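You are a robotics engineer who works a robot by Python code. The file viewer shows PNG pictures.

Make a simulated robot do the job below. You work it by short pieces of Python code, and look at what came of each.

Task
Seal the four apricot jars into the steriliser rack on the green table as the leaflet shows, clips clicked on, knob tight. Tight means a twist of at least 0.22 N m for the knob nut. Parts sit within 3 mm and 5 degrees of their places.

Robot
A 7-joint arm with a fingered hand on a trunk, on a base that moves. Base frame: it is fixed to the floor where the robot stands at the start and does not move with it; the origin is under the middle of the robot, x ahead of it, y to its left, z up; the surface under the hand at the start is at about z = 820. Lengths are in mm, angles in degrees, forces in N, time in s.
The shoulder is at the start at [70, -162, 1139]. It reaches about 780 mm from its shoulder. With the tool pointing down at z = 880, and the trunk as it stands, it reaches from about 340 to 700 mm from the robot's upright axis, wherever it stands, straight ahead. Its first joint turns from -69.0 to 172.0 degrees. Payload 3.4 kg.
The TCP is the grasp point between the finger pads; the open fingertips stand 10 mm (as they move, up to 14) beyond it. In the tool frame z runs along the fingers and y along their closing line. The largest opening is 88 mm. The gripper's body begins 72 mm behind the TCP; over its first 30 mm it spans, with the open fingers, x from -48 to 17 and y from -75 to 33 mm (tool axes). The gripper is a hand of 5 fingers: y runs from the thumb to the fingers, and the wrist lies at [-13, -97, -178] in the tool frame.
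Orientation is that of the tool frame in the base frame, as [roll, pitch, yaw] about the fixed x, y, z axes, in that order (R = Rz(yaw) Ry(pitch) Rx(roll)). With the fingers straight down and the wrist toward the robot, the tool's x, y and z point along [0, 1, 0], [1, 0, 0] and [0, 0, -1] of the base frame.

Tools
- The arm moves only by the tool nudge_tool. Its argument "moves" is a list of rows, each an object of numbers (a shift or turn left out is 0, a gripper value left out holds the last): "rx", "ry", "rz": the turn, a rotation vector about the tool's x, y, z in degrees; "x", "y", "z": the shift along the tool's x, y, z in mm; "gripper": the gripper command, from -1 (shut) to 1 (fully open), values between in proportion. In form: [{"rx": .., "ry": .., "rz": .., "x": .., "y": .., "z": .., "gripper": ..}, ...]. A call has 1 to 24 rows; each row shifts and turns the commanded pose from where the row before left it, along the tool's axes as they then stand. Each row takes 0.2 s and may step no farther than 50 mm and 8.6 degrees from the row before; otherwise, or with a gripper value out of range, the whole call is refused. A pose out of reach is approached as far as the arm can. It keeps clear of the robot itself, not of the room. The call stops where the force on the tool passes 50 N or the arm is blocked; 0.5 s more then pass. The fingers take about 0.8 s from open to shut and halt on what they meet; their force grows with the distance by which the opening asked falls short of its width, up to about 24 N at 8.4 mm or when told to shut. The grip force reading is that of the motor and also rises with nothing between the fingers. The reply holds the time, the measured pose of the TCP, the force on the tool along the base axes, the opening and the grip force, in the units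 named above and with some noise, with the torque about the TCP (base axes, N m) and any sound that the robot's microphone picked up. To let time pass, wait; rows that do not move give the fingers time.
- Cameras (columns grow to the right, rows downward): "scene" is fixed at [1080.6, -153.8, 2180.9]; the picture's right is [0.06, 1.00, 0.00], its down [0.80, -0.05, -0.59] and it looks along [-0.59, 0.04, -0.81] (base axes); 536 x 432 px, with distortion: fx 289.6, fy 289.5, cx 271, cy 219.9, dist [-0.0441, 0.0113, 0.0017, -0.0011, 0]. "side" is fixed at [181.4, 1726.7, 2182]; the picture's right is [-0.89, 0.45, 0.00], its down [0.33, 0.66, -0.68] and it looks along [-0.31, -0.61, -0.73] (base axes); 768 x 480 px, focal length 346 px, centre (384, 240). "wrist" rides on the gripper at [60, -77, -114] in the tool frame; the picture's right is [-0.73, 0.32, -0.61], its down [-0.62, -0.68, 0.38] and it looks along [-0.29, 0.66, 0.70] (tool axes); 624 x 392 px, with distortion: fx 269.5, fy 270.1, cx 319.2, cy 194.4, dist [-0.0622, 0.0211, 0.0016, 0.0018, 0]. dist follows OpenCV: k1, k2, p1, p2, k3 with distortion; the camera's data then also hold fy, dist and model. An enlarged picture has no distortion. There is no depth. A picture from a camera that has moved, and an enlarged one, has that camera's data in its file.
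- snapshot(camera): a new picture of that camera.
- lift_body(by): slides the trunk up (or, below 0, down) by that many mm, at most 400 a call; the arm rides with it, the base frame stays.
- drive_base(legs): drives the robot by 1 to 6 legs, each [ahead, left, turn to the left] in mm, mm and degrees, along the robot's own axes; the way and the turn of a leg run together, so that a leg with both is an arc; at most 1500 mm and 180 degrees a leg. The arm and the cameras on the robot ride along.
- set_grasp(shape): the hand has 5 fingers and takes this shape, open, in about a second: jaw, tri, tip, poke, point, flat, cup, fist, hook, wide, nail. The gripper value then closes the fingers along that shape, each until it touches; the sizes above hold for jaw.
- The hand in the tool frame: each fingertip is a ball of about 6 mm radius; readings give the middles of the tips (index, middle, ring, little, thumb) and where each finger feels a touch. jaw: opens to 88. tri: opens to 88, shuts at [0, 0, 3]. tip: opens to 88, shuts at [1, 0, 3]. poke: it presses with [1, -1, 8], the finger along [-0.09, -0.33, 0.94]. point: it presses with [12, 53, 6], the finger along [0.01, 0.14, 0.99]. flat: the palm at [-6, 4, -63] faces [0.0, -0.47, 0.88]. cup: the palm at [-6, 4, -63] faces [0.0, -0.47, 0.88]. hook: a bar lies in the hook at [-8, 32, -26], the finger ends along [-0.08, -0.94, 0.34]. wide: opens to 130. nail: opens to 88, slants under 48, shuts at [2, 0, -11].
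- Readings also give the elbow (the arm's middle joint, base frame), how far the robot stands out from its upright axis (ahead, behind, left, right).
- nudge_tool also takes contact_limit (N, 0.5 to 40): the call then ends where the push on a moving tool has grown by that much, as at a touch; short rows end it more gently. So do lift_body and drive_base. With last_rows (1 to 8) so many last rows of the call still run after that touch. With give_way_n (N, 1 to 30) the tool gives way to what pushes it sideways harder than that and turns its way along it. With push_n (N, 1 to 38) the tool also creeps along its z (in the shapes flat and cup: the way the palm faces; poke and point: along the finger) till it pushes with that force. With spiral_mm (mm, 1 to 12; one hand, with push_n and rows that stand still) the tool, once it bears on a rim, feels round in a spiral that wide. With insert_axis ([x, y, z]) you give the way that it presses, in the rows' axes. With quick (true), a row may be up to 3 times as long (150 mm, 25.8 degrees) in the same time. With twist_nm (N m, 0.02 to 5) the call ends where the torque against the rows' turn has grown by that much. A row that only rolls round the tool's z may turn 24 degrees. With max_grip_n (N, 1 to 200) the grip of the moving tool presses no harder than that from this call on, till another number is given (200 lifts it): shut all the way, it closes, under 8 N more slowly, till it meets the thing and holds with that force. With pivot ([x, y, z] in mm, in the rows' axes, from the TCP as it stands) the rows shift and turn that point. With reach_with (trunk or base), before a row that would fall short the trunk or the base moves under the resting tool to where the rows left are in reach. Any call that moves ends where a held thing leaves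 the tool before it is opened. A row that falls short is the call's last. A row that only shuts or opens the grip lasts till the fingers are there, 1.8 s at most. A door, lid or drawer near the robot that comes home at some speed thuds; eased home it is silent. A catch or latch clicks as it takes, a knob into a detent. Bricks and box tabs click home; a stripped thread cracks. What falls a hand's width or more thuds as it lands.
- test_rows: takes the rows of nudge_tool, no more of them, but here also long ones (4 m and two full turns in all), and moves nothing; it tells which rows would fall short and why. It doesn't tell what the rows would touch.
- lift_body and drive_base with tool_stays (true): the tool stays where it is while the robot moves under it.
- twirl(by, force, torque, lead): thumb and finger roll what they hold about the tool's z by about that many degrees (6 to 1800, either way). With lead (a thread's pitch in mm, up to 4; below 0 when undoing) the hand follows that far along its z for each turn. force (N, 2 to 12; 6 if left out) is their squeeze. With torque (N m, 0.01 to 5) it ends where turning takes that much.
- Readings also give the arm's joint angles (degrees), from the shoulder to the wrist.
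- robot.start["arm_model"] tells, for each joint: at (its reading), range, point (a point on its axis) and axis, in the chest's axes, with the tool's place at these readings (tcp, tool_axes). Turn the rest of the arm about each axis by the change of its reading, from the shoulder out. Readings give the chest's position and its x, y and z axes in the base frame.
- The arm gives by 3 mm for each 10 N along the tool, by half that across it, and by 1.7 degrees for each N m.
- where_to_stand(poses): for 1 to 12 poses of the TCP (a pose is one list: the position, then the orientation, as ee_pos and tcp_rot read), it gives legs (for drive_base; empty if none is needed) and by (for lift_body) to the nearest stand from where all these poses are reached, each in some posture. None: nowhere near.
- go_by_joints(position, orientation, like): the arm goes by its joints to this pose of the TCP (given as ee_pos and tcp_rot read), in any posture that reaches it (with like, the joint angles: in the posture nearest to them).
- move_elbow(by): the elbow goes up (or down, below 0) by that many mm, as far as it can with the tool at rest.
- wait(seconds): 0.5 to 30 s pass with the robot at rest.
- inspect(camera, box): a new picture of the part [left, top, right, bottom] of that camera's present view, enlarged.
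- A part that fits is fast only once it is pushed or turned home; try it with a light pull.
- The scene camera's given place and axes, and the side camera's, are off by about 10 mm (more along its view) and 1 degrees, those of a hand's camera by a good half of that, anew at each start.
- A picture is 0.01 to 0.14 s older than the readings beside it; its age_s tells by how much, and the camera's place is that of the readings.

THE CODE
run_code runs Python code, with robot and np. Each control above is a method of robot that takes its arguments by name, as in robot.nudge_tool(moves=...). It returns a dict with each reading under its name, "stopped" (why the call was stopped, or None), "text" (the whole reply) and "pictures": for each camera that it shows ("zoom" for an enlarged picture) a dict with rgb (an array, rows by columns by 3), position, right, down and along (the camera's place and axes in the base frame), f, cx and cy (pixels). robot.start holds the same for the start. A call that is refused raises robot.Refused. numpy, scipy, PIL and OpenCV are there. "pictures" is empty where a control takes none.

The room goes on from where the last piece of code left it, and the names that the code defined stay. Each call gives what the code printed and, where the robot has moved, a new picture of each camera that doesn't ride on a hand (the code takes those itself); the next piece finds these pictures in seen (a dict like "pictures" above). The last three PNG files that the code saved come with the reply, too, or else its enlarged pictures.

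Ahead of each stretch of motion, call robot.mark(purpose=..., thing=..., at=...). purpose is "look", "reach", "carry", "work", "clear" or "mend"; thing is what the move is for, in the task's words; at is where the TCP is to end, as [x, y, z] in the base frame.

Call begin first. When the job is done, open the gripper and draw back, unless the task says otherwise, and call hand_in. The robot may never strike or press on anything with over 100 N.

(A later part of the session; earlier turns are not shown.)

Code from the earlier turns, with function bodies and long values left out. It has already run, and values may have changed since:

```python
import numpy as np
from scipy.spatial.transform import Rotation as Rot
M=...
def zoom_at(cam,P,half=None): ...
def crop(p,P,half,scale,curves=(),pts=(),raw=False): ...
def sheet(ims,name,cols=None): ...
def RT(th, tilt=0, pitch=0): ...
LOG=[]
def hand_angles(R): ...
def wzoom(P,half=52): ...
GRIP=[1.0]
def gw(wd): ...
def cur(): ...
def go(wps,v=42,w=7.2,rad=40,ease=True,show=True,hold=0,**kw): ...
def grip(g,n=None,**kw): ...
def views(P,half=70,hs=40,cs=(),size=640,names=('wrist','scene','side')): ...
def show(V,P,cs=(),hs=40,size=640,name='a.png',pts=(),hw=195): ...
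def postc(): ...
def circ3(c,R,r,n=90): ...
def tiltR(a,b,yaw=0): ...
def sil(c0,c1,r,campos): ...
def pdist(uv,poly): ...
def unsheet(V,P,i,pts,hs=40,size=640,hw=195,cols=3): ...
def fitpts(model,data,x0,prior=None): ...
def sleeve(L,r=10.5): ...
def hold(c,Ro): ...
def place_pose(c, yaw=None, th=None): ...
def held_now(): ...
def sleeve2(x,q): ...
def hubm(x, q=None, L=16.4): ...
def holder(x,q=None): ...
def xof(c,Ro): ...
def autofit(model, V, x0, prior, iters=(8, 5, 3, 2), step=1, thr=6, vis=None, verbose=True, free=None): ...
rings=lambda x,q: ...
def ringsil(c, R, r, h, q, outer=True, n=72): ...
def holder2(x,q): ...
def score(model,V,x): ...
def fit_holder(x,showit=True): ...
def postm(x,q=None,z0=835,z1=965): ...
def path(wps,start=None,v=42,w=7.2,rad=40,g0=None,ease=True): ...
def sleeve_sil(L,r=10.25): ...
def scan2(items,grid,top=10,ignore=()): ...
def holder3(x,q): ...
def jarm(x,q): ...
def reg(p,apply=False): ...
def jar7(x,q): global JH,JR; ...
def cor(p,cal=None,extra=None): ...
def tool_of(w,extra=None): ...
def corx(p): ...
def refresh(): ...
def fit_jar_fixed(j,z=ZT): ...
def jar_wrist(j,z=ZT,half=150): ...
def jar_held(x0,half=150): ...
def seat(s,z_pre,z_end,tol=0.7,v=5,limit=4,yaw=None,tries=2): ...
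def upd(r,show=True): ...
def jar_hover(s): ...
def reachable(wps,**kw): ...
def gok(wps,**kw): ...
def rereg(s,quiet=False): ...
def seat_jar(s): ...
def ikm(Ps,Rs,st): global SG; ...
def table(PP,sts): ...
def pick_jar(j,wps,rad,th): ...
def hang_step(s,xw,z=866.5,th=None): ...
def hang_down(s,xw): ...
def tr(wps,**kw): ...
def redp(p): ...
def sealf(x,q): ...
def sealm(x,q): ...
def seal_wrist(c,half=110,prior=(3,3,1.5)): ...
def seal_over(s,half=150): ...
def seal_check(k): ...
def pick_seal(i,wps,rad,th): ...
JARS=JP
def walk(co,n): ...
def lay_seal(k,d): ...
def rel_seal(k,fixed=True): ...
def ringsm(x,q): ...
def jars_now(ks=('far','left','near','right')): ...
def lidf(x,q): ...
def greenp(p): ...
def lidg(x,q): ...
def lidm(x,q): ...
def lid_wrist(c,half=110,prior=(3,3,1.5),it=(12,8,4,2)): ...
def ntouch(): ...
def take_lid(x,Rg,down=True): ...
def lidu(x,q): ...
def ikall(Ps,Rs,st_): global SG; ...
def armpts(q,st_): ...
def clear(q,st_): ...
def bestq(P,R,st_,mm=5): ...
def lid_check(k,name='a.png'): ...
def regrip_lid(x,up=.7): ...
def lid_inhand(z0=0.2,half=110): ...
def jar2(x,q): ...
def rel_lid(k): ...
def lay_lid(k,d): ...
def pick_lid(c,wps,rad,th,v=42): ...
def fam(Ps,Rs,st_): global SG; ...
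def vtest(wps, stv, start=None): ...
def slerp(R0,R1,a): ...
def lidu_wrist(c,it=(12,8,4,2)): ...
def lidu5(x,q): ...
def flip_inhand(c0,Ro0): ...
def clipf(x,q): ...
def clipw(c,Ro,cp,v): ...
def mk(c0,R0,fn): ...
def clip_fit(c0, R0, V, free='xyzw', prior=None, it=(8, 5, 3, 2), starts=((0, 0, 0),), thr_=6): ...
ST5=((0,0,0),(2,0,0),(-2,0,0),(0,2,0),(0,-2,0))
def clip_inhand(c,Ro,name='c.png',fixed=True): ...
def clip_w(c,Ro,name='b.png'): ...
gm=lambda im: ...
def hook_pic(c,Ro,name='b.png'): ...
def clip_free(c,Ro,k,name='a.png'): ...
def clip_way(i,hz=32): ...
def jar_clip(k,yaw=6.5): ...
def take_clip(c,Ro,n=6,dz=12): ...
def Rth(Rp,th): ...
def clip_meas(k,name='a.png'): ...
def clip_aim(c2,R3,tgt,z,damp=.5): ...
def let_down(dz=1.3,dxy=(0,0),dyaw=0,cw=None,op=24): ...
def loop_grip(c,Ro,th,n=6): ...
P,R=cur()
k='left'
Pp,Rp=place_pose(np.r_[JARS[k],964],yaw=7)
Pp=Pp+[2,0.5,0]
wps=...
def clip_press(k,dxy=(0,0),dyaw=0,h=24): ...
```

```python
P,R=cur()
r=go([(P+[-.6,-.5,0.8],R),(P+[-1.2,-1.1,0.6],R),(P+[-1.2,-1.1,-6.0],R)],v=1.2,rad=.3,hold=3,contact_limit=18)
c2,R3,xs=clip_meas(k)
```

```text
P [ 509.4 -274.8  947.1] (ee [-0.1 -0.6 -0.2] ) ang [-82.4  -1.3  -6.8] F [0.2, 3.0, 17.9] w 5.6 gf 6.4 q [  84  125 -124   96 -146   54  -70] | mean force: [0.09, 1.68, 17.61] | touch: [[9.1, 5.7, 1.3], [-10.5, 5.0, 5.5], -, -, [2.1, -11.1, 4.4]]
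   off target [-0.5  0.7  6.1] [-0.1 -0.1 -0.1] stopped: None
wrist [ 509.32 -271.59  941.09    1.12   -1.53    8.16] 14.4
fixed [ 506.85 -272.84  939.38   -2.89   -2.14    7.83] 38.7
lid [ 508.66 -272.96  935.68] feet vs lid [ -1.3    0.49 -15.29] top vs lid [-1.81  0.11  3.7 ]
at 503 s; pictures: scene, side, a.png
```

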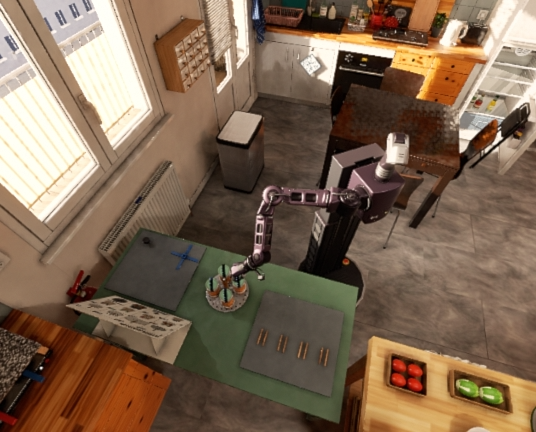

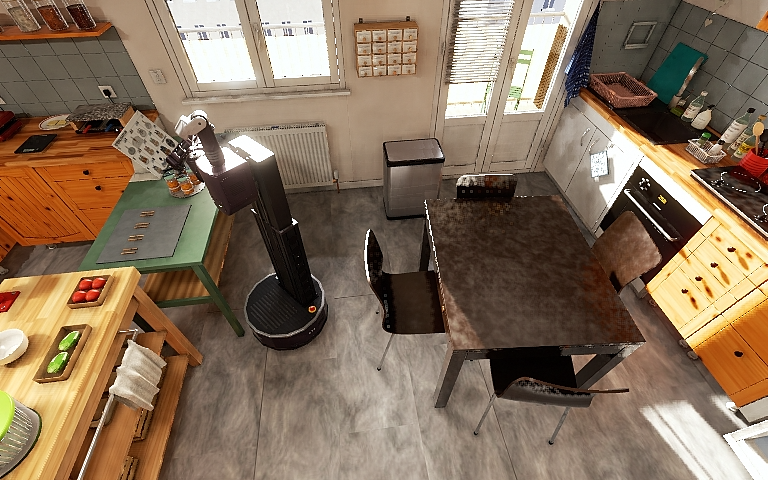

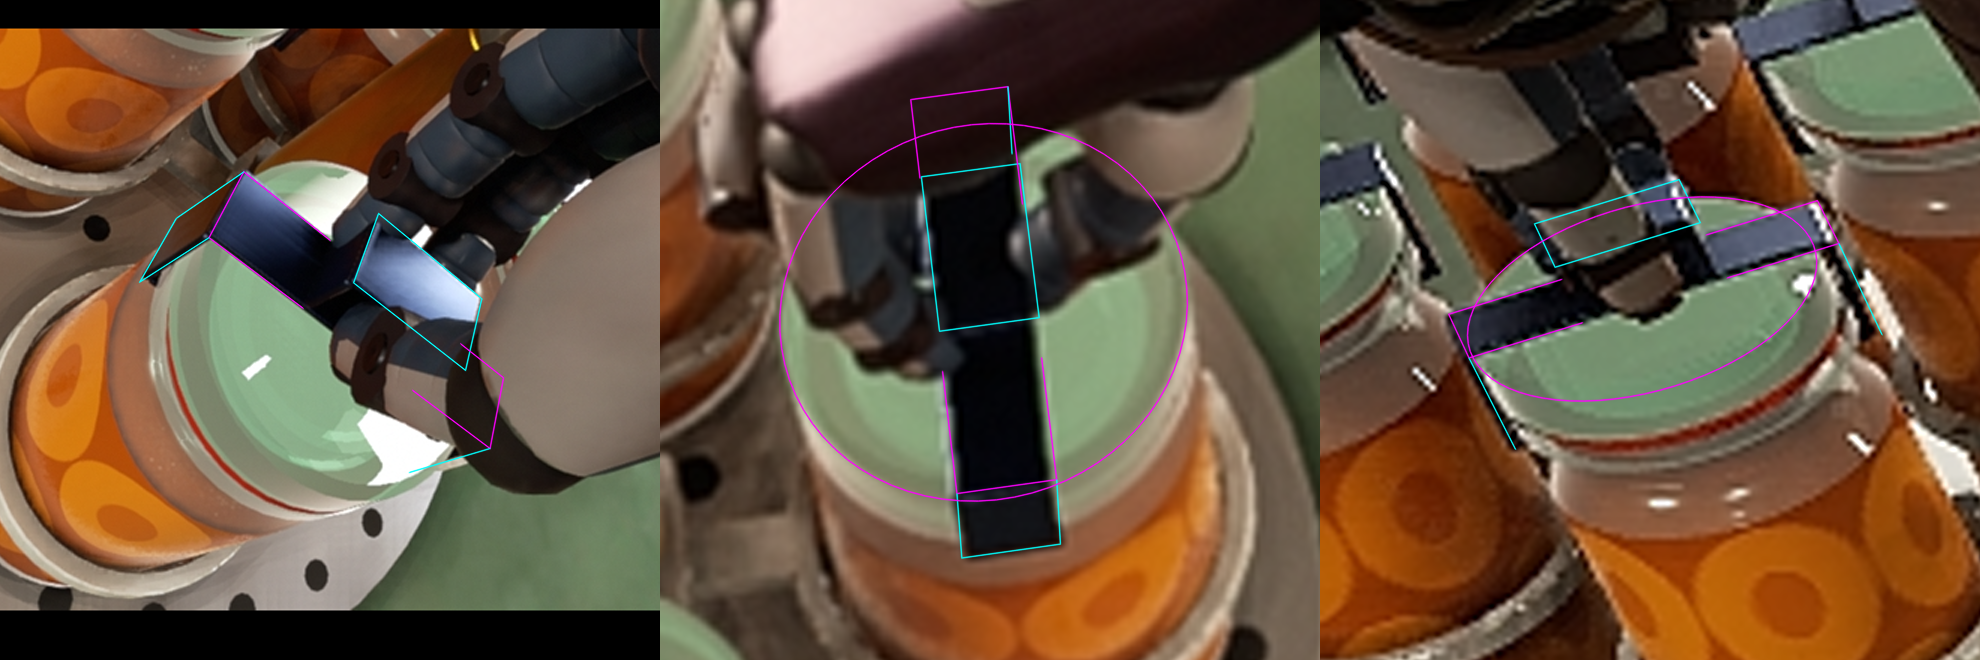

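```python
robot.mark(purpose='mend',thing='clip',at=[509,-272,964])
P,R=cur(); go([(P+[0,0,7.2],R)],v=2.5,hold=1)
r=upd(robot.nudge_tool(moves=[{'gripper':gw(22)}])); GRIP[0]=gw(22)
P,R=cur(); cc=np.array([507.9,-272.5,940.0])
r=go([(P+[0,0,8],R),(np.array([509.2,-272.8,966]),RT(-83.5))],v=6,w=4,rad=4,hold=1,contact_limit=3)
c2,R2,c3,R3=clip_free(cc,Rot.from_euler('z',7,degrees=True).as_matrix(),k)
```

```text
P [ 508.7 -275.1  947.6] (ee [0.4 0.1 0.6] ) ang [-82.5  -1.5  -6.8] F [1.3, -1.0, -0.1] w 4.4 gf 6.2 q [  83  125 -123   97 -146   55  -70] | touch: [[8.0, 4.8, -0.3], [-6.9, 2.8, 5.4], -, -, [0.8, -8.8, 0.9]]
   off target [-0.7 -0.3 -6.7] [-0.   0.3 -0. ] stopped: None
P [ 508.3 -274.9  948.3] (ee [0.3 0.2 0.9] ) ang [-82.4  -1.5  -6.8] F [0.8, -0.3, 2.4] w 26.8 gf 0.1 q [  83  125 -123   97 -146   55  -70] | mean force: [0.17, 0.12, 1.0] | touch: [-, -, -, -, [4.0, -25.3, 9.4]]
P [ 511.3 -273.1  965.5] (ee [ 1.   0.1 -0.1] ) ang [-83.6  -0.1  -0.3] F [0.4, -0.3, 0.5] w 21.0 gf 0.0 q [  79  126 -116   96 -133   52  -79] | 
   off target [ 2.1 -0.3 -0.5] [-0.4  0.1 -0.1] stopped: None
clip [ 507.31 -272.62  939.88   -2.36   -0.2     6.24] 45.3
autofit [ 508.28 -271.51  935.73   -0.79    0.26] n [154, 153] inl 0.49
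top vs lid [-0.97 -1.11  4.16]
wrist [ 509.49 -272.25  938.61    1.13   -1.42    6.96] 14.0 tips [[8.5, -17.6, 22.8], [-4.6, -17.6, 25.1], [2.8, 16.5, 22.9]]
at 507 s; pictures: scene, side, a.png
```

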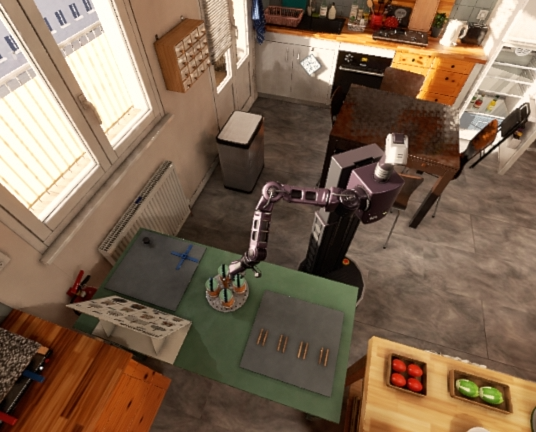

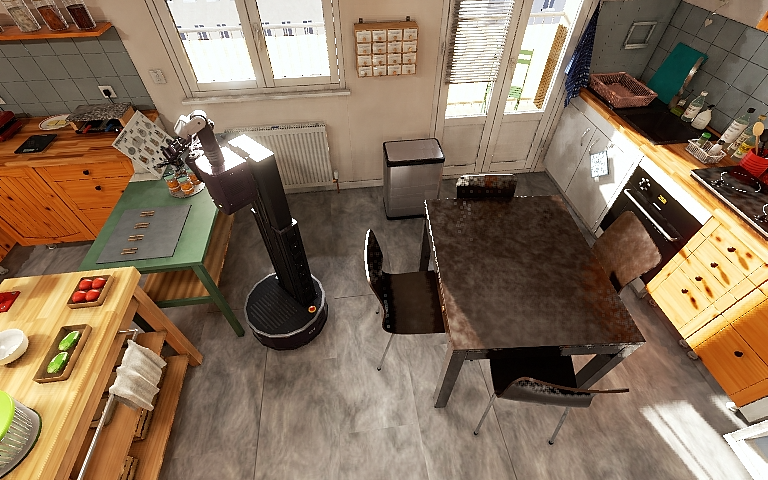

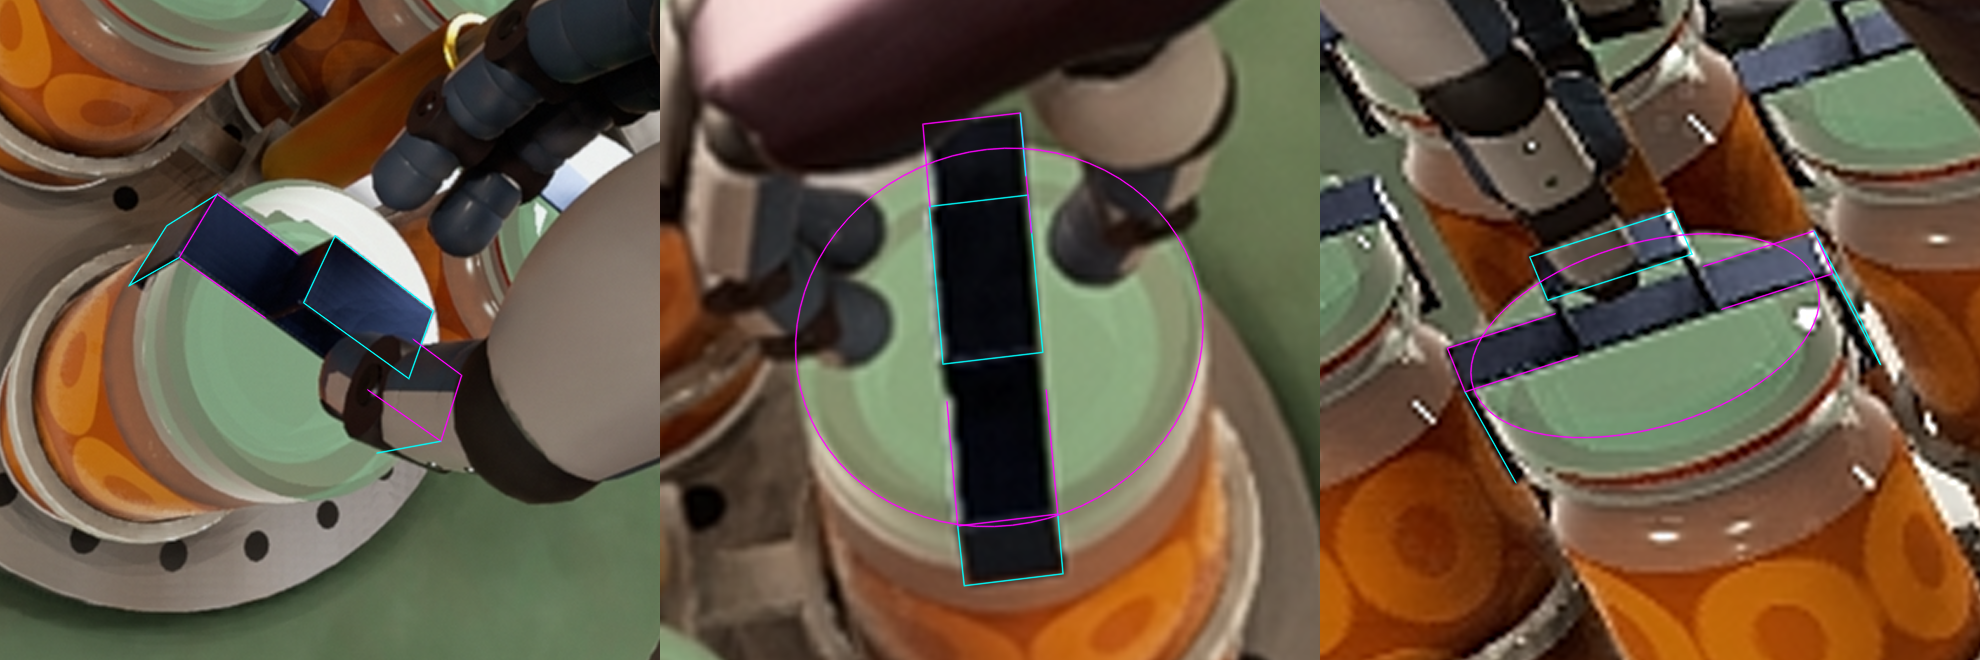

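```python
robot.mark(purpose='work',thing='clip',at=[509,-273,959])
P,R=cur(); grip(-1,12)
r=go([(P+[-2.0,-.4,-2.5],R),(P+[-2.0,-.4,-11.5],R)],v=1.8,rad=1,hold=2,contact_limit=12)
c2,R2,c3,R3=clip_free(c2,R3,k)
```

```text
P [ 511.3 -273.1  965.3] (ee [ 1.   0.2 -0.1] ) ang [-83.6  -0.2  -0.3] F [-1.0, 0.7, 0.2] w 0.2 gf 11.9 q [  79  126 -116   96 -133   52  -79] | mean force: [-0.01, -0.05, 0.14]
   tips [[8.1, 2.3, 2.7], [-6.2, 2.9, 2.9], [-0.2, -1.8, 1.3]]
P [ 508.2 -275.   960.3] (ee [ 0.4 -1.1  0.3] ) ang [-83.5  -0.1  -0.3] F [-0.1, -0.1, 2.1] w 0.2 gf 11.6 q [  78  126 -116   96 -133   52  -79] | heard: snap | stopped in row 9: the force on the tool changed by as much as was asked; the commanded pose now lies on the row's line, as far along as the tool got
   off target [-1.1 -1.5  6.3] [ 0.  -0.   0.1] stopped: stopped in row 9: the force on the tool changed by as much as was asked; the commanded pose now lies on the row's line, as far along as the tool got
clip [ 507.93 -272.57  938.69   -1.14    0.62    5.81] 41.5
autofit [ 508.73 -271.48  936.33   -2.19   -0.16] n [169, 162] inl 0.49
top vs lid [-0.81 -1.08  2.36]
wrist [ 509.85 -272.33  938.74   -0.94    0.77    5.38] 16.1 tips [[6.2, -4.6, 19.0], [-9.3, -5.3, 17.8], [-1.3, -1.9, 19.2]]
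at 511 s; pictures: scene, side, a.png
```

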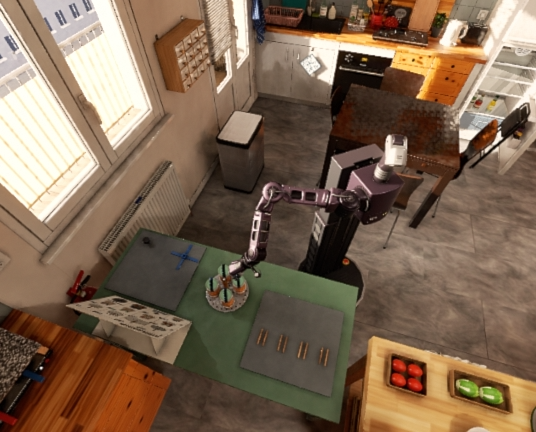

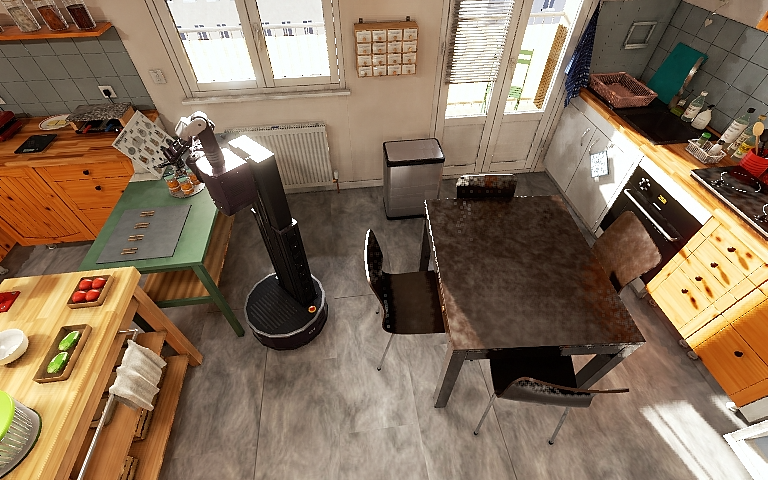

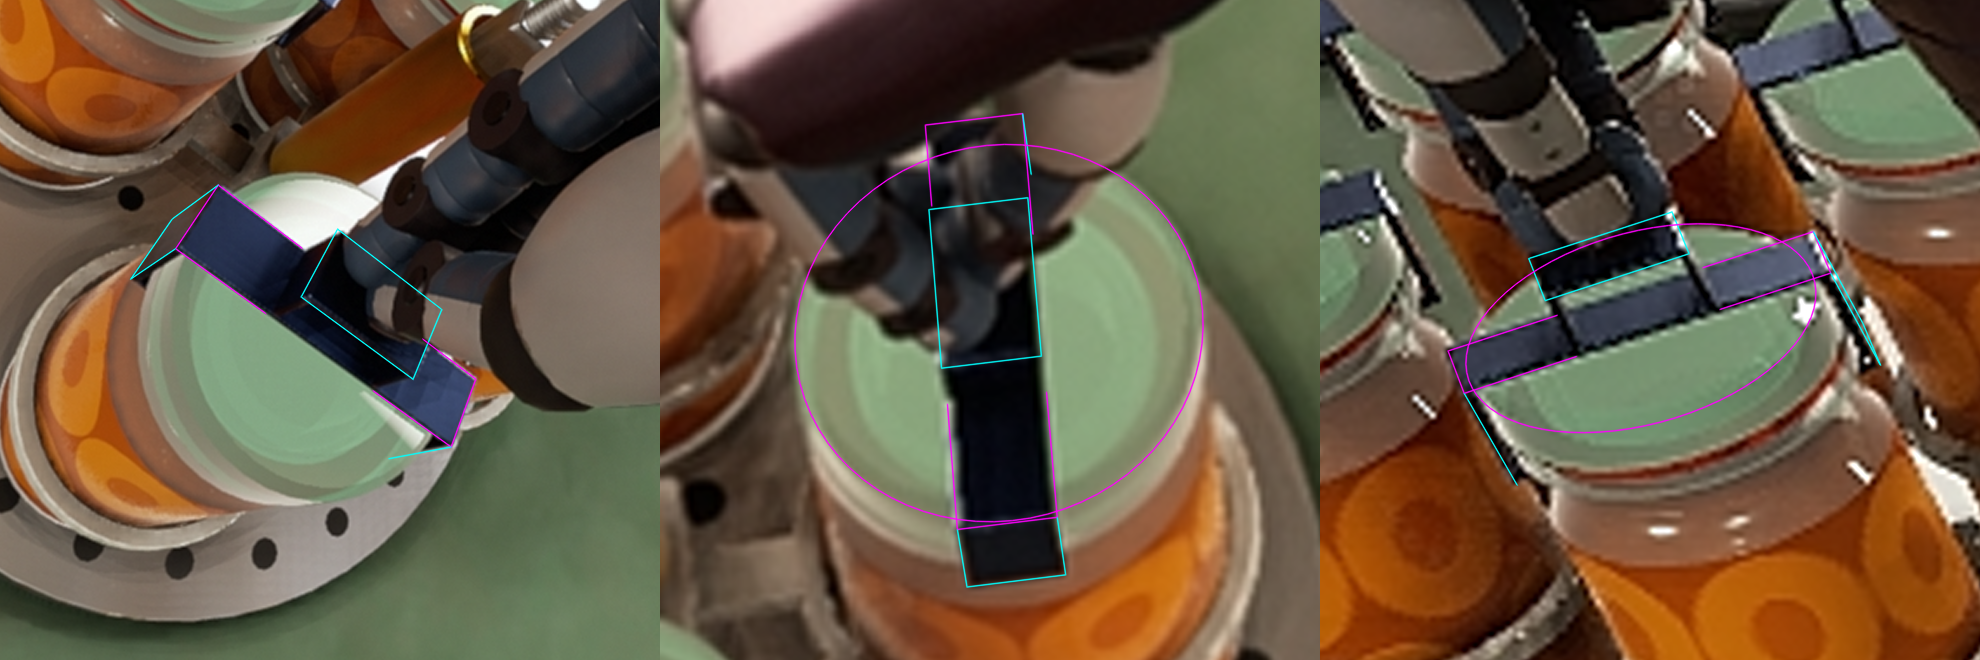

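```python
JARS['left']=np.array([508.0,-272.5]); k='near'
P,R=cur(); cr_=np.array([453.63,-343.22,938.7]); Rr=RT(-84.5); Hr=cr_+[1.8,-1,30]
robot.mark(purpose='mend',thing='jar',at=[455,-343,948])
r=gok([(P+[0,0,12],R),(np.array([468,-285,974]),RT(-84),gw(20)),(Hr+[0,8,3],Rr,gw(28)),(Hr,Rr)],v=20,rad=[6,20,5],hold=1)
w=wzoom(cr_,130); c,Ro,sc,cv=clip_fit(cr_+[1.5,0,0],Rot.from_euler('z',5.5,degrees=True).as_matrix(),[w],starts=ST5); print(xof(c,Ro).round(2),sc)
sheet(show([w],c,cv,size=620,hw=180,name=None)+jar_clip('left',6),'a.png',3); _=jar_clip('near',5.5); _=jar_clip('far',5.5); _=jar_clip('right',5.5)
```

```text
reach: 7 rows, min margin 24.0 | every row is in reach
P [ 455.5 -342.7  967.9] (ee [ 0.8 -1.1 -0.5] ) ang [-84.5  -0.    0.1] F [-0.1, -0.6, 0.2] w 28.0 gf 0.0 q [  77  128 -121   79 -121   37  -94] | 
   off target [ 0.1  1.5 -0.8] [ 0.1  0.1 -0. ] stopped: None
[ 455.8  -342.09  940.52    0.      0.      5.93] 15.940916
left clip [ 508.02 -272.53  938.8     0.      0.      5.76] 46.2 vs slot [-0.   0.1]
   lid vs slot [0.5 1.1] z 935.8
near clip [ 453.7  -342.97  939.12    0.      0.      5.56] 32.6 vs slot [ 0.5 -1.8]
   lid vs slot [ 0.8 -2.2] z 936.0
far clip [ 576.71 -327.91  939.24    0.      0.      5.54] 42.8 vs slot [ 0.2 -0.4]
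   lid vs slot [ 0.2 -1.3] z 935.8
right clip [ 522.47 -395.42  939.35    0.      0.      5.44] 43.0 vs slot [0.8 0.6]
   lid vs slot [0.4 0.3] z 935.8
at 513 s; pictures: scene, side, a.png
```

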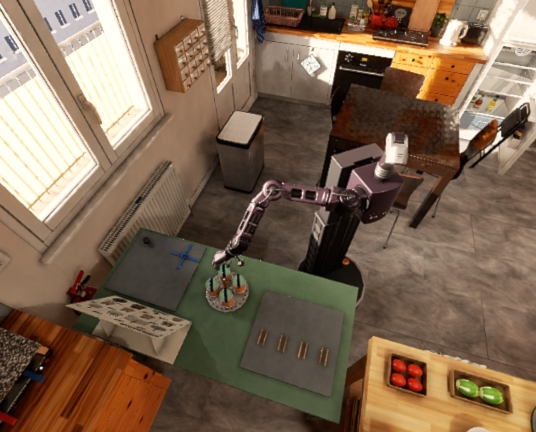

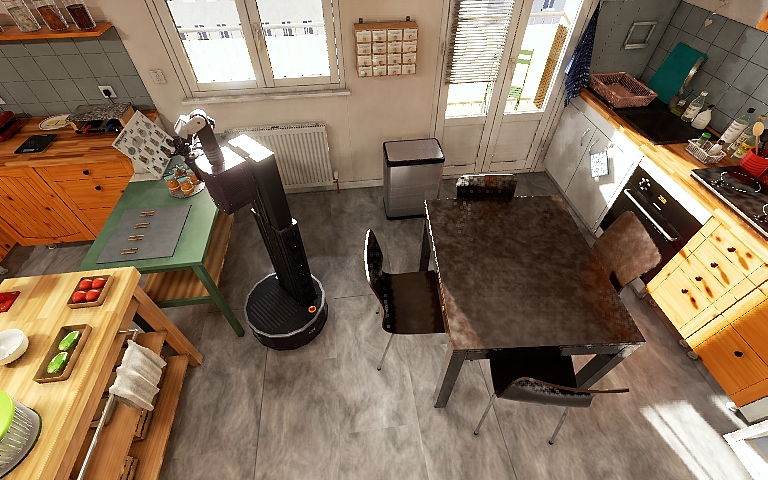

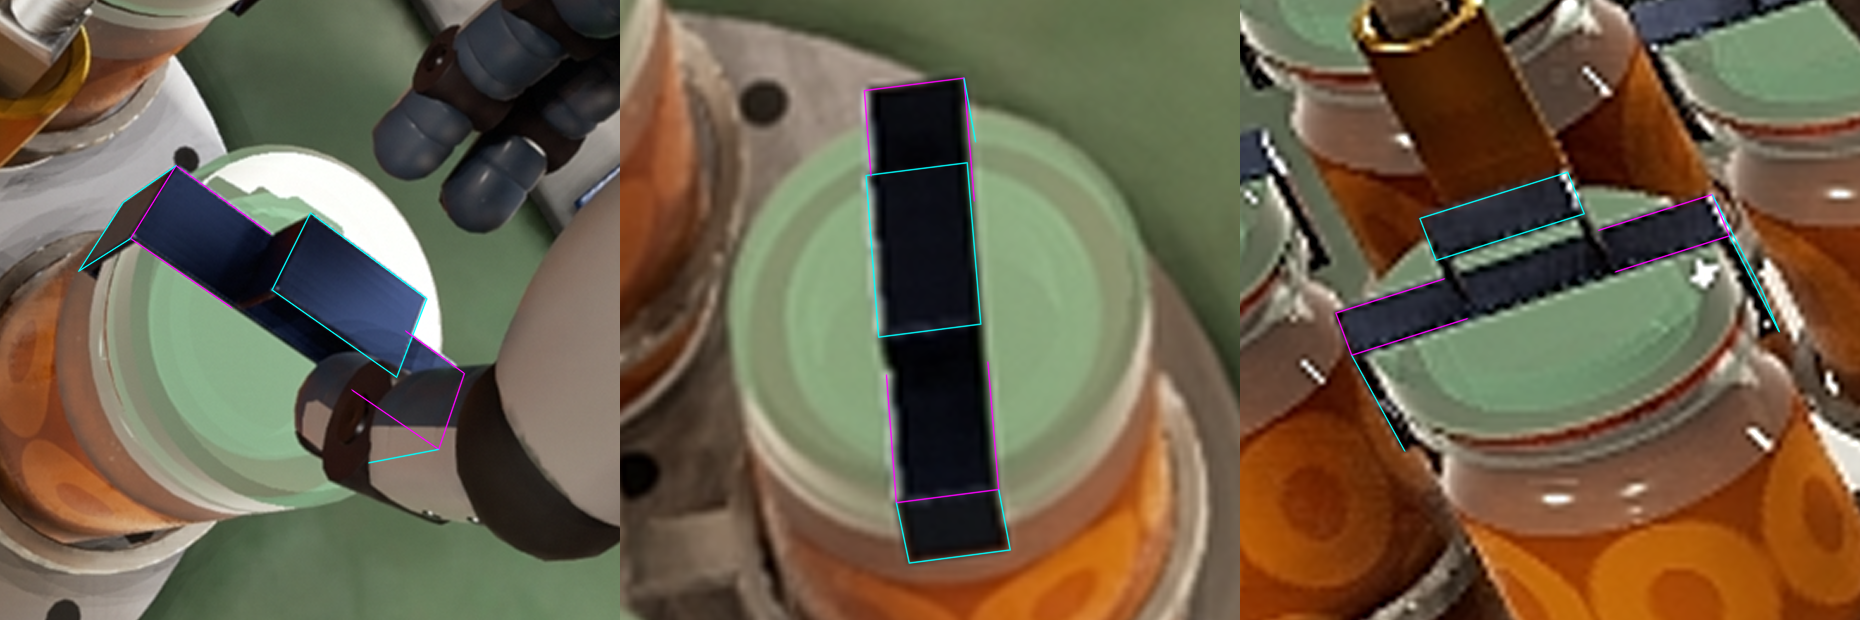

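```python
loop_grip(np.array([455.2,-343.0,939.0]),Ro,-84.3,n=6.5)
P,R=cur()
r=go([(P+[0,0.3,1.6],R),(P+[-.3,2.0,2.2],R)],v=0.8,rad=.3,hold=3)
c2,R3,xs=clip_meas(k)
```

```text
off [ 0.7  1.2 -0. ]
P [ 454.5 -345.6  947.7] (ee [ 1.2 -0.3 -0.4] ) ang [-84.6  -0.    0. ] F [0.3, 0.4, 0.3] w 5.4 gf 4.2 q [  81  126 -125   77 -123   36  -93] | mean force: [0.32, -0.12, 0.06] | touch: [[8.6, 3.9, 0.3], [-8.9, 5.2, 3.2], -, -, [-0.5, -8.6, -2.0]]
   tips [[7.0, 6.3, 4.0], [-7.8, 9.2, 3.0], [0.2, -11.6, 2.7]]
in hand [ 0.89 -2.48  8.73] [-0.    -0.001 -1.   ]
P [ 454.1 -344.2  948.7] (ee [ 0.6 -0.   0.6] ) ang [-84.6  -0.    0. ] F [0.2, 0.5, -2.6] w 5.2 gf 6.6 q [  81  127 -124   78 -123   36  -92] | mean force: [-0.06, -0.49, -2.68] | touch: [[9.1, 4.8, -0.5], [-8.5, 5.6, 2.6], -, -, [-0.5, -8.9, -2.2]]
   off target [-0.1 -0.6 -1.2] [-0.   0.  -0.1] stopped: None
wrist [ 455.11 -341.19  939.98    1.94   -0.91   10.05] 14.5
fixed [ 454.23 -340.76  939.84   -3.27   -0.24    9.53] 33.0
lid [ 454.27 -341.01  936.17] feet vs lid [  0.26   0.89 -15.32] top vs lid [-0.04  0.25  3.67]
at 518 s; pictures: scene, side, a.png
```

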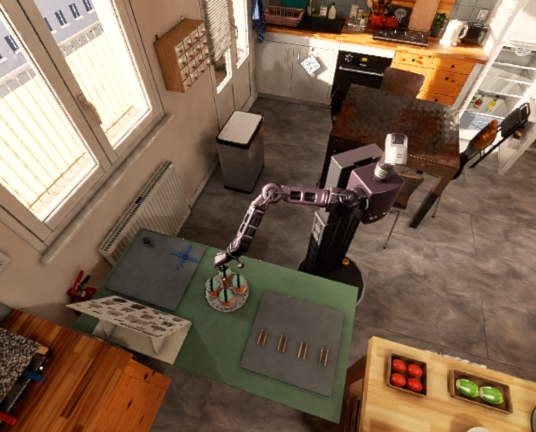

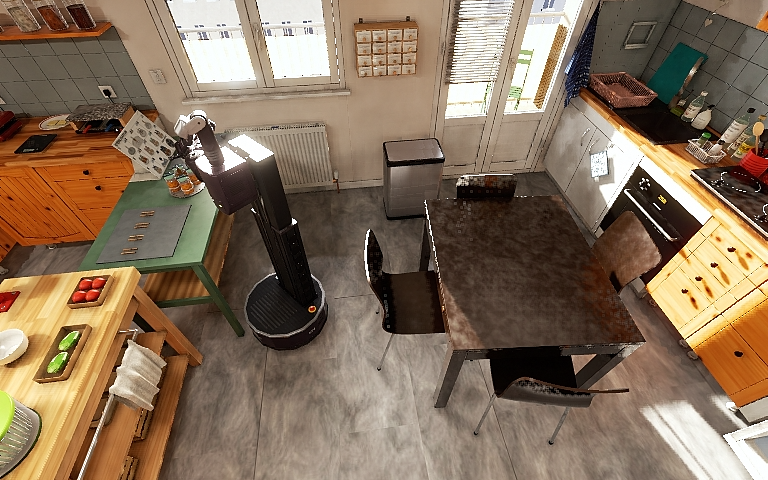

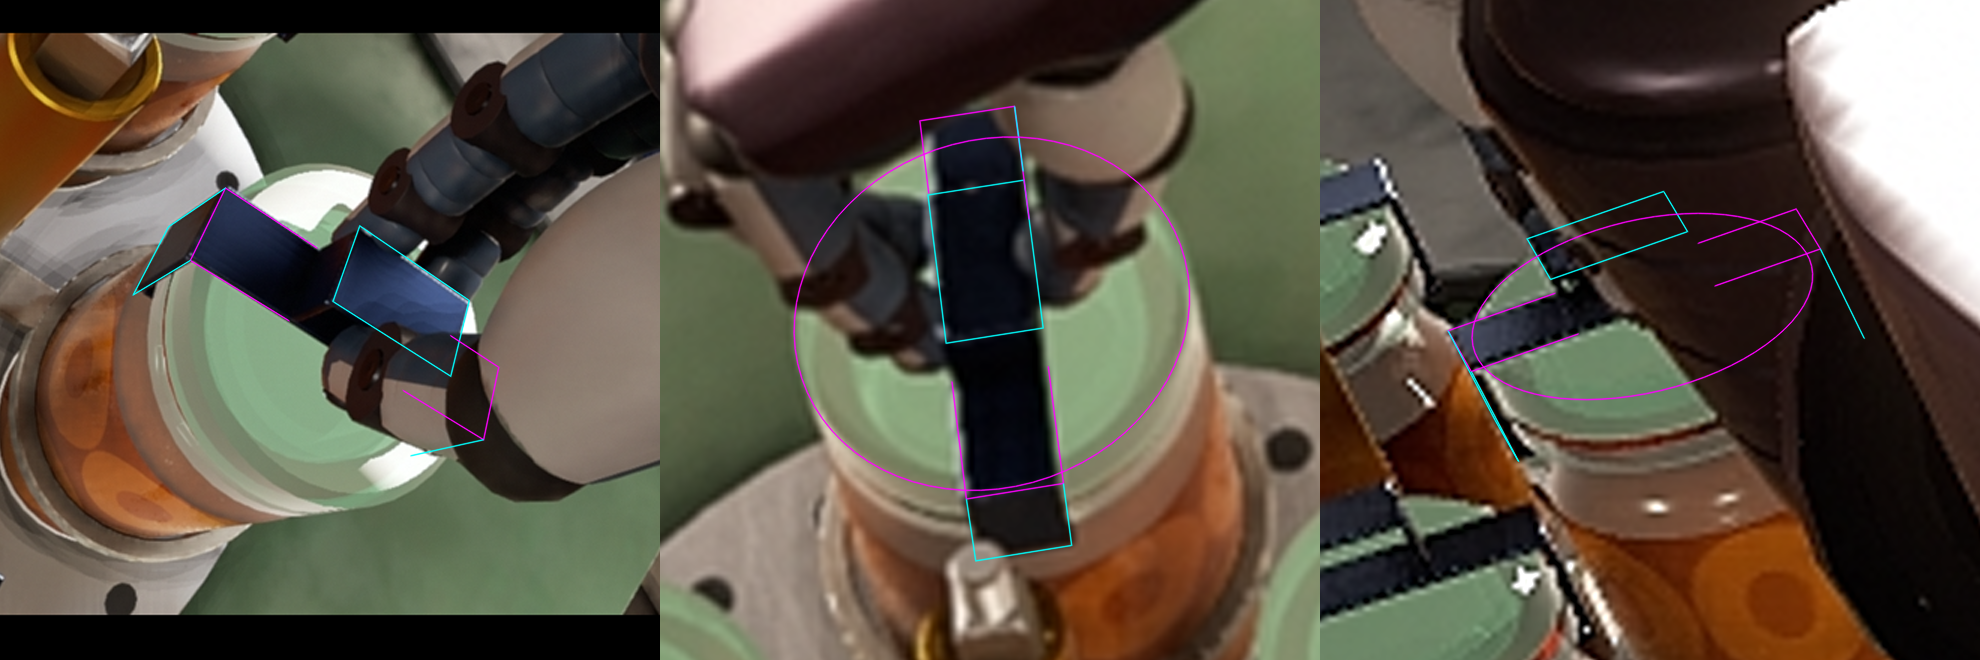

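```python
P,R=cur(); cw=np.r_[c2[:2]+[1,0],P[2]]; D=Rot.from_euler('z',-2.4,degrees=True).as_matrix()
r=go([(cw+D@(P-cw)+[-.4,-.2,1.0],D@R)],v=0.8,w=1.3,hold=3)
c2,R3,xs=clip_meas(k)
```

```text
P [ 454.4 -343.8  948.7] (ee [-0.1 -0.9  0.9] ) ang [-86.7   0.1   0.2] F [0.0, -0.7, -2.7] w 5.2 gf 6.1 q [  80  126 -124   78 -123   38  -91] | mean force: [0.02, -0.31, -3.06] | touch: [[8.6, 3.9, -0.3], [-9.0, 4.6, 2.9], -, -, [0.8, -9.7, -2.5]]
   off target [ 0.8  0.5 -1. ] [ 0.2 -0.1  0.4] stopped: None
wrist [ 455.47 -340.8   939.93    2.45   -1.52    8.12] 14.8
fixed [ 454.02 -341.28  940.06   -3.28   -1.24    7.98] 32.8
lid [ 454.19 -341.32  937.42] feet vs lid [  0.34   0.85 -16.34] top vs lid [-0.17  0.04  2.64]
at 519 s; pictures: scene, side, a.png
```

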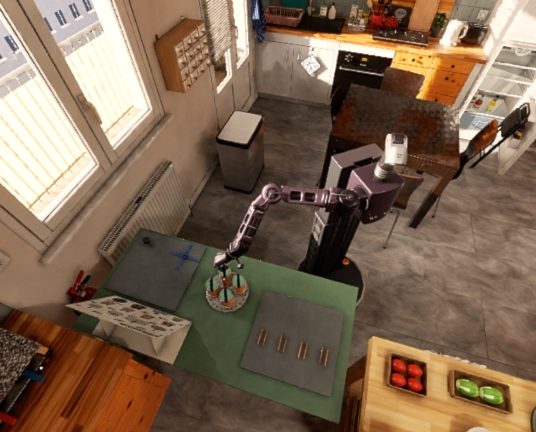

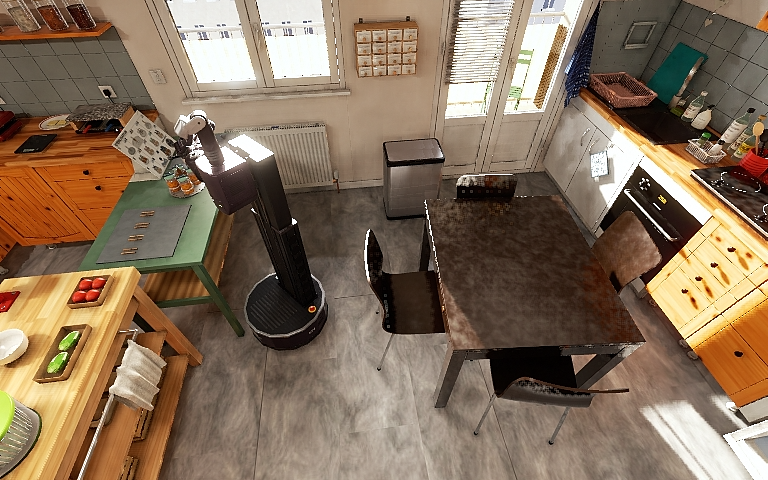

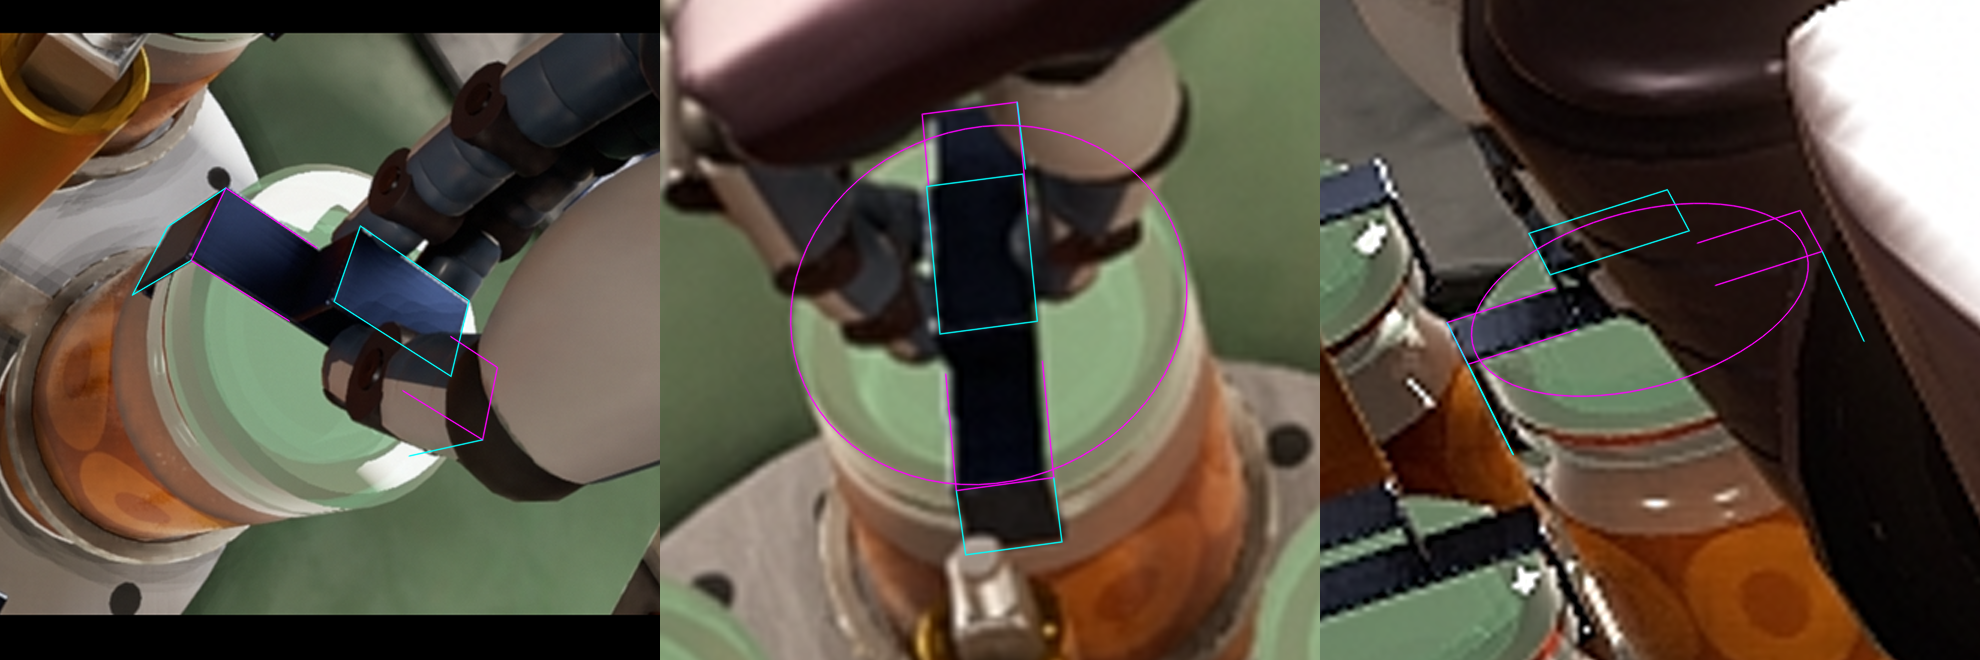

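```python
robot.mark(purpose='clear',thing='jar',at=[454,-344,975])
let_down(1.0,dyaw=-.5,cw=c2)
w=wzoom(c2,130); c,Ro,sc,cv=clip_fit(c2+[1.5,0,-1],Rot.from_euler('z',7,degrees=True).as_matrix(),[w],starts=ST5); print(xof(c,Ro).round(2),sc)
JARS['near']=np.array([454,-341.5])
sheet(show([w],c,cv,size=620,hw=180,name=None)+jar_clip('near',7),'a.png',3)
```

```text
P [ 454.  -341.7  951.2] (ee [ 0.5 -0.1  0.2] ) ang [-87.3   0.   -0.1] F [-0.3, 0.0, 0.7] w 22.5 gf 0.0 q [  80  126 -124   78 -124   38  -90] | 
[ 456.04 -339.77  939.29    0.      0.      4.79] 14.647391
near clip [ 454.16 -340.45  938.76    0.      0.      4.24] 32.9 vs slot [1.  0.7]
   lid vs slot [1.4 0.2] z 935.9
at 521 s; pictures: scene, side, a.png
```

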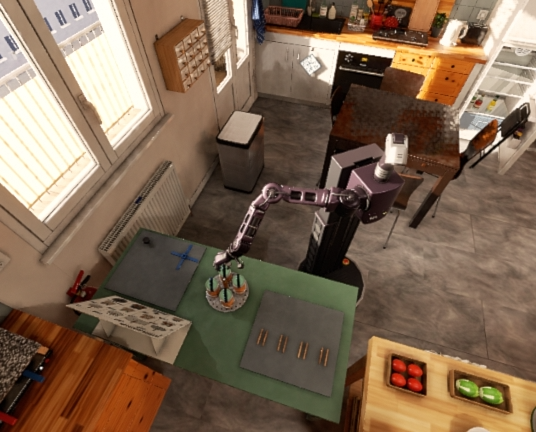

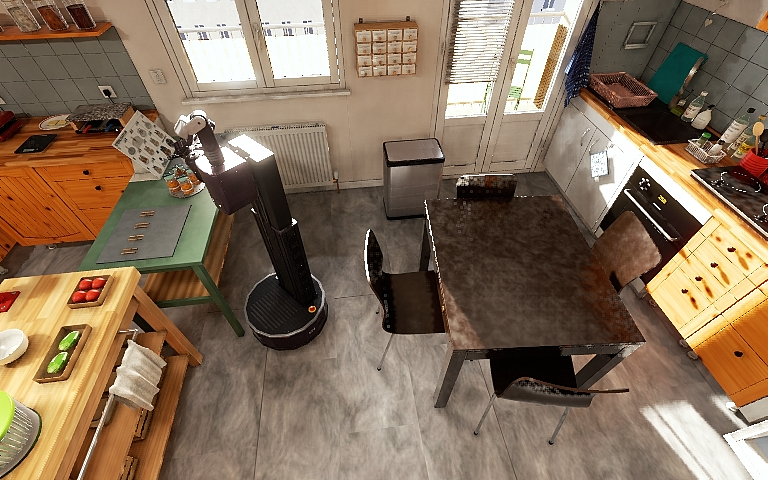

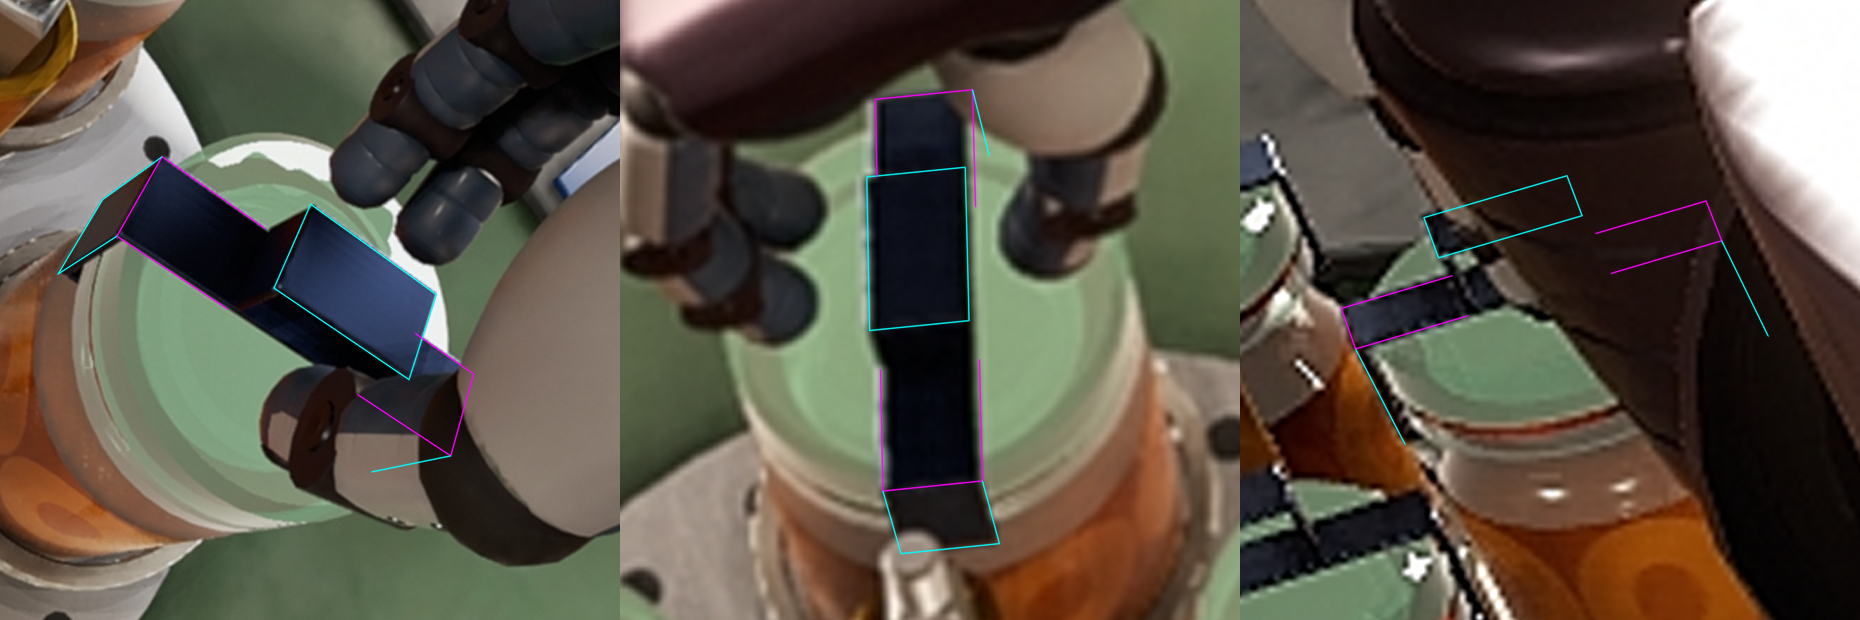

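```python
JARS['near']=np.array([454.3,-340.7])
for i in (5,9,15,20,28,33,36,38,39,40,41,42,43):
    d={l.split(':')[0]:l.split(':',1)[1].strip() for l in LOG[i].split('\n') if ':' in l}; print(i,d['t'],d['ee_pos'],d['tcp_rot'],d['joint angles'],d['robot x, y, heading'],d['chest position'],d.get("joints allow a turn about the tool's z of"))
print(M.get('cr'),[k_ for k_ in M])
ims=[]
for Pq,hs in ((np.array([314.3,-573.9,838]),110),(np.array([216,-792,846]),45)):
    for cam in ('scene','side'):
        z=zoom_at(cam,Pq); ims.append(gm(crop(z,Pq,hs,400/hs)))
sheet(ims,'a.png',2)
```

```text
5 12.1 [305.8, -770.6, 852.6] [179.5, -25.1, 60.3] [91.3, 85.9, -119.2, 108.8, -124.1, 22.3, -110.1] [-65.2, -336.3, -12.9] [-65.1, -336.5, 1141.0] [130.0, 0.0]
9 26.2 [516.5, -332.1, 852.5] [178.2, -27.3, 84.8] [83.1, 11.3, -108.0, 81.8, -137.1, 37.6, -78.6] [-65.3, -336.3, -12.9] [-63.4, -336.5, 1138.7] [90.0, -90.0]
15 36.2 [421.2, -812.3, 888.4] [179.7, -20.1, 70.7] [95.7, 64.4, -116.6, 75.9, -70.8, 29.0, -165.0] [-65.3, -336.3, -12.9] [-63.5, -337.2, 1135.1] [0.0, 0.0]
20 46.4 [515.9, -335.1, 983.1] [179.6, -19.8, 95.6] [106.5, 9.7, -113.8, 82.5, -97.2, 36.5, -108.7] [-65.3, -336.3, -12.9] [-65.0, -336.3, 1140.1] [80.0, -30.0]
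28 59.5 [516.3, -336.4, 874.6] [179.5, -25.8, 96.8] [91.3, 10.4, -116.2, 77.9, -111.2, 24.5, -103.6] [-65.2, -336.3, -12.9] [-63.6, -335.7, 1141.4] [90.0, -10.0]
33 69.2 [242.0, -684.7, 903.3] [180.0, -0.2, 95.2] [113.4, 92.6, -127.9, 135.2, -121.7, 48.2, -144.9] [-65.2, -336.3, -12.9] [-65.1, -338.0, 1141.6] [40.0, -10.0]
36 80.4 [518.9, -332.1, 948.1] [179.7, 0.6, 89.8] [101.0, -0.3, -109.6, 77.0, -112.2, 59.9, -104.4] [-65.2, -336.3, -12.9] [-64.8, -335.0, 1142.4] [50.0, -40.0]
38 84.2 [528.9, -315.8, 1017.7] [-180.0, 0.0, 57.8] [107.5, -14.1, -107.8, 57.5, -101.1, 80.9, -87.8] [-65.3, -336.3, -12.9] [-64.5, -334.6, 1142.9] [10.0, -70.0]
39 86.3 [610.0, -116.3, 1017.7] [-180.0, 0.0, 57.8] [107.5, -14.1, -107.8, 57.5, -101.1, 80.9, -87.9] [16.1, -136.5, -12.7] [18.9, -134.9, 1142.7] None
40 87.7 [610.1, -117.4, 1015.9] [180.0, 0.0, 58.0] [102.6, -14.3, -111.0, 59.0, -104.5, 77.7, -83.8] [16.1, -136.4, -12.7] [18.2, -135.7, 1190.2] None
41 93.5 [610.4, -114.5, 1017.0] [179.9, 0.3, 58.2] [125.5, 57.5, -132.7, 130.7, -119.7, 81.5, -67.6] [142.1, 88.3, 5.9] [141.8, 86.0, 1193.1] None
42 96.0 [649.9, -142.4, 906.5] [179.9, 0.3, 58.2] [106.2, 56.0, -134.3, 116.5, -135.7, 69.3, -65.2] [142.1, 88.2, 5.9] [141.1, 86.8, 1190.3] [80.0, -50.0]
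43 98.4 [650.2, -142.4, 906.2] [179.9, 0.3, 58.2] [106.1, 55.9, -134.3, 116.4, -135.8, 69.2, -65.2] [142.1, 88.2, 5.9] [141.4, 86.7, 1190.3] [80.0, -50.0]
[ 314.12271982 -573.8156883   842.15206544] ['plate', 'R', 'L', 'zt', 'tip', 'lf0', 'lf1', 'lf2', 'lf3', 'ss', 'hb', 'cr', 'ls', 'fr3', 'fr2']
at 521 s; pictures: a.png
```

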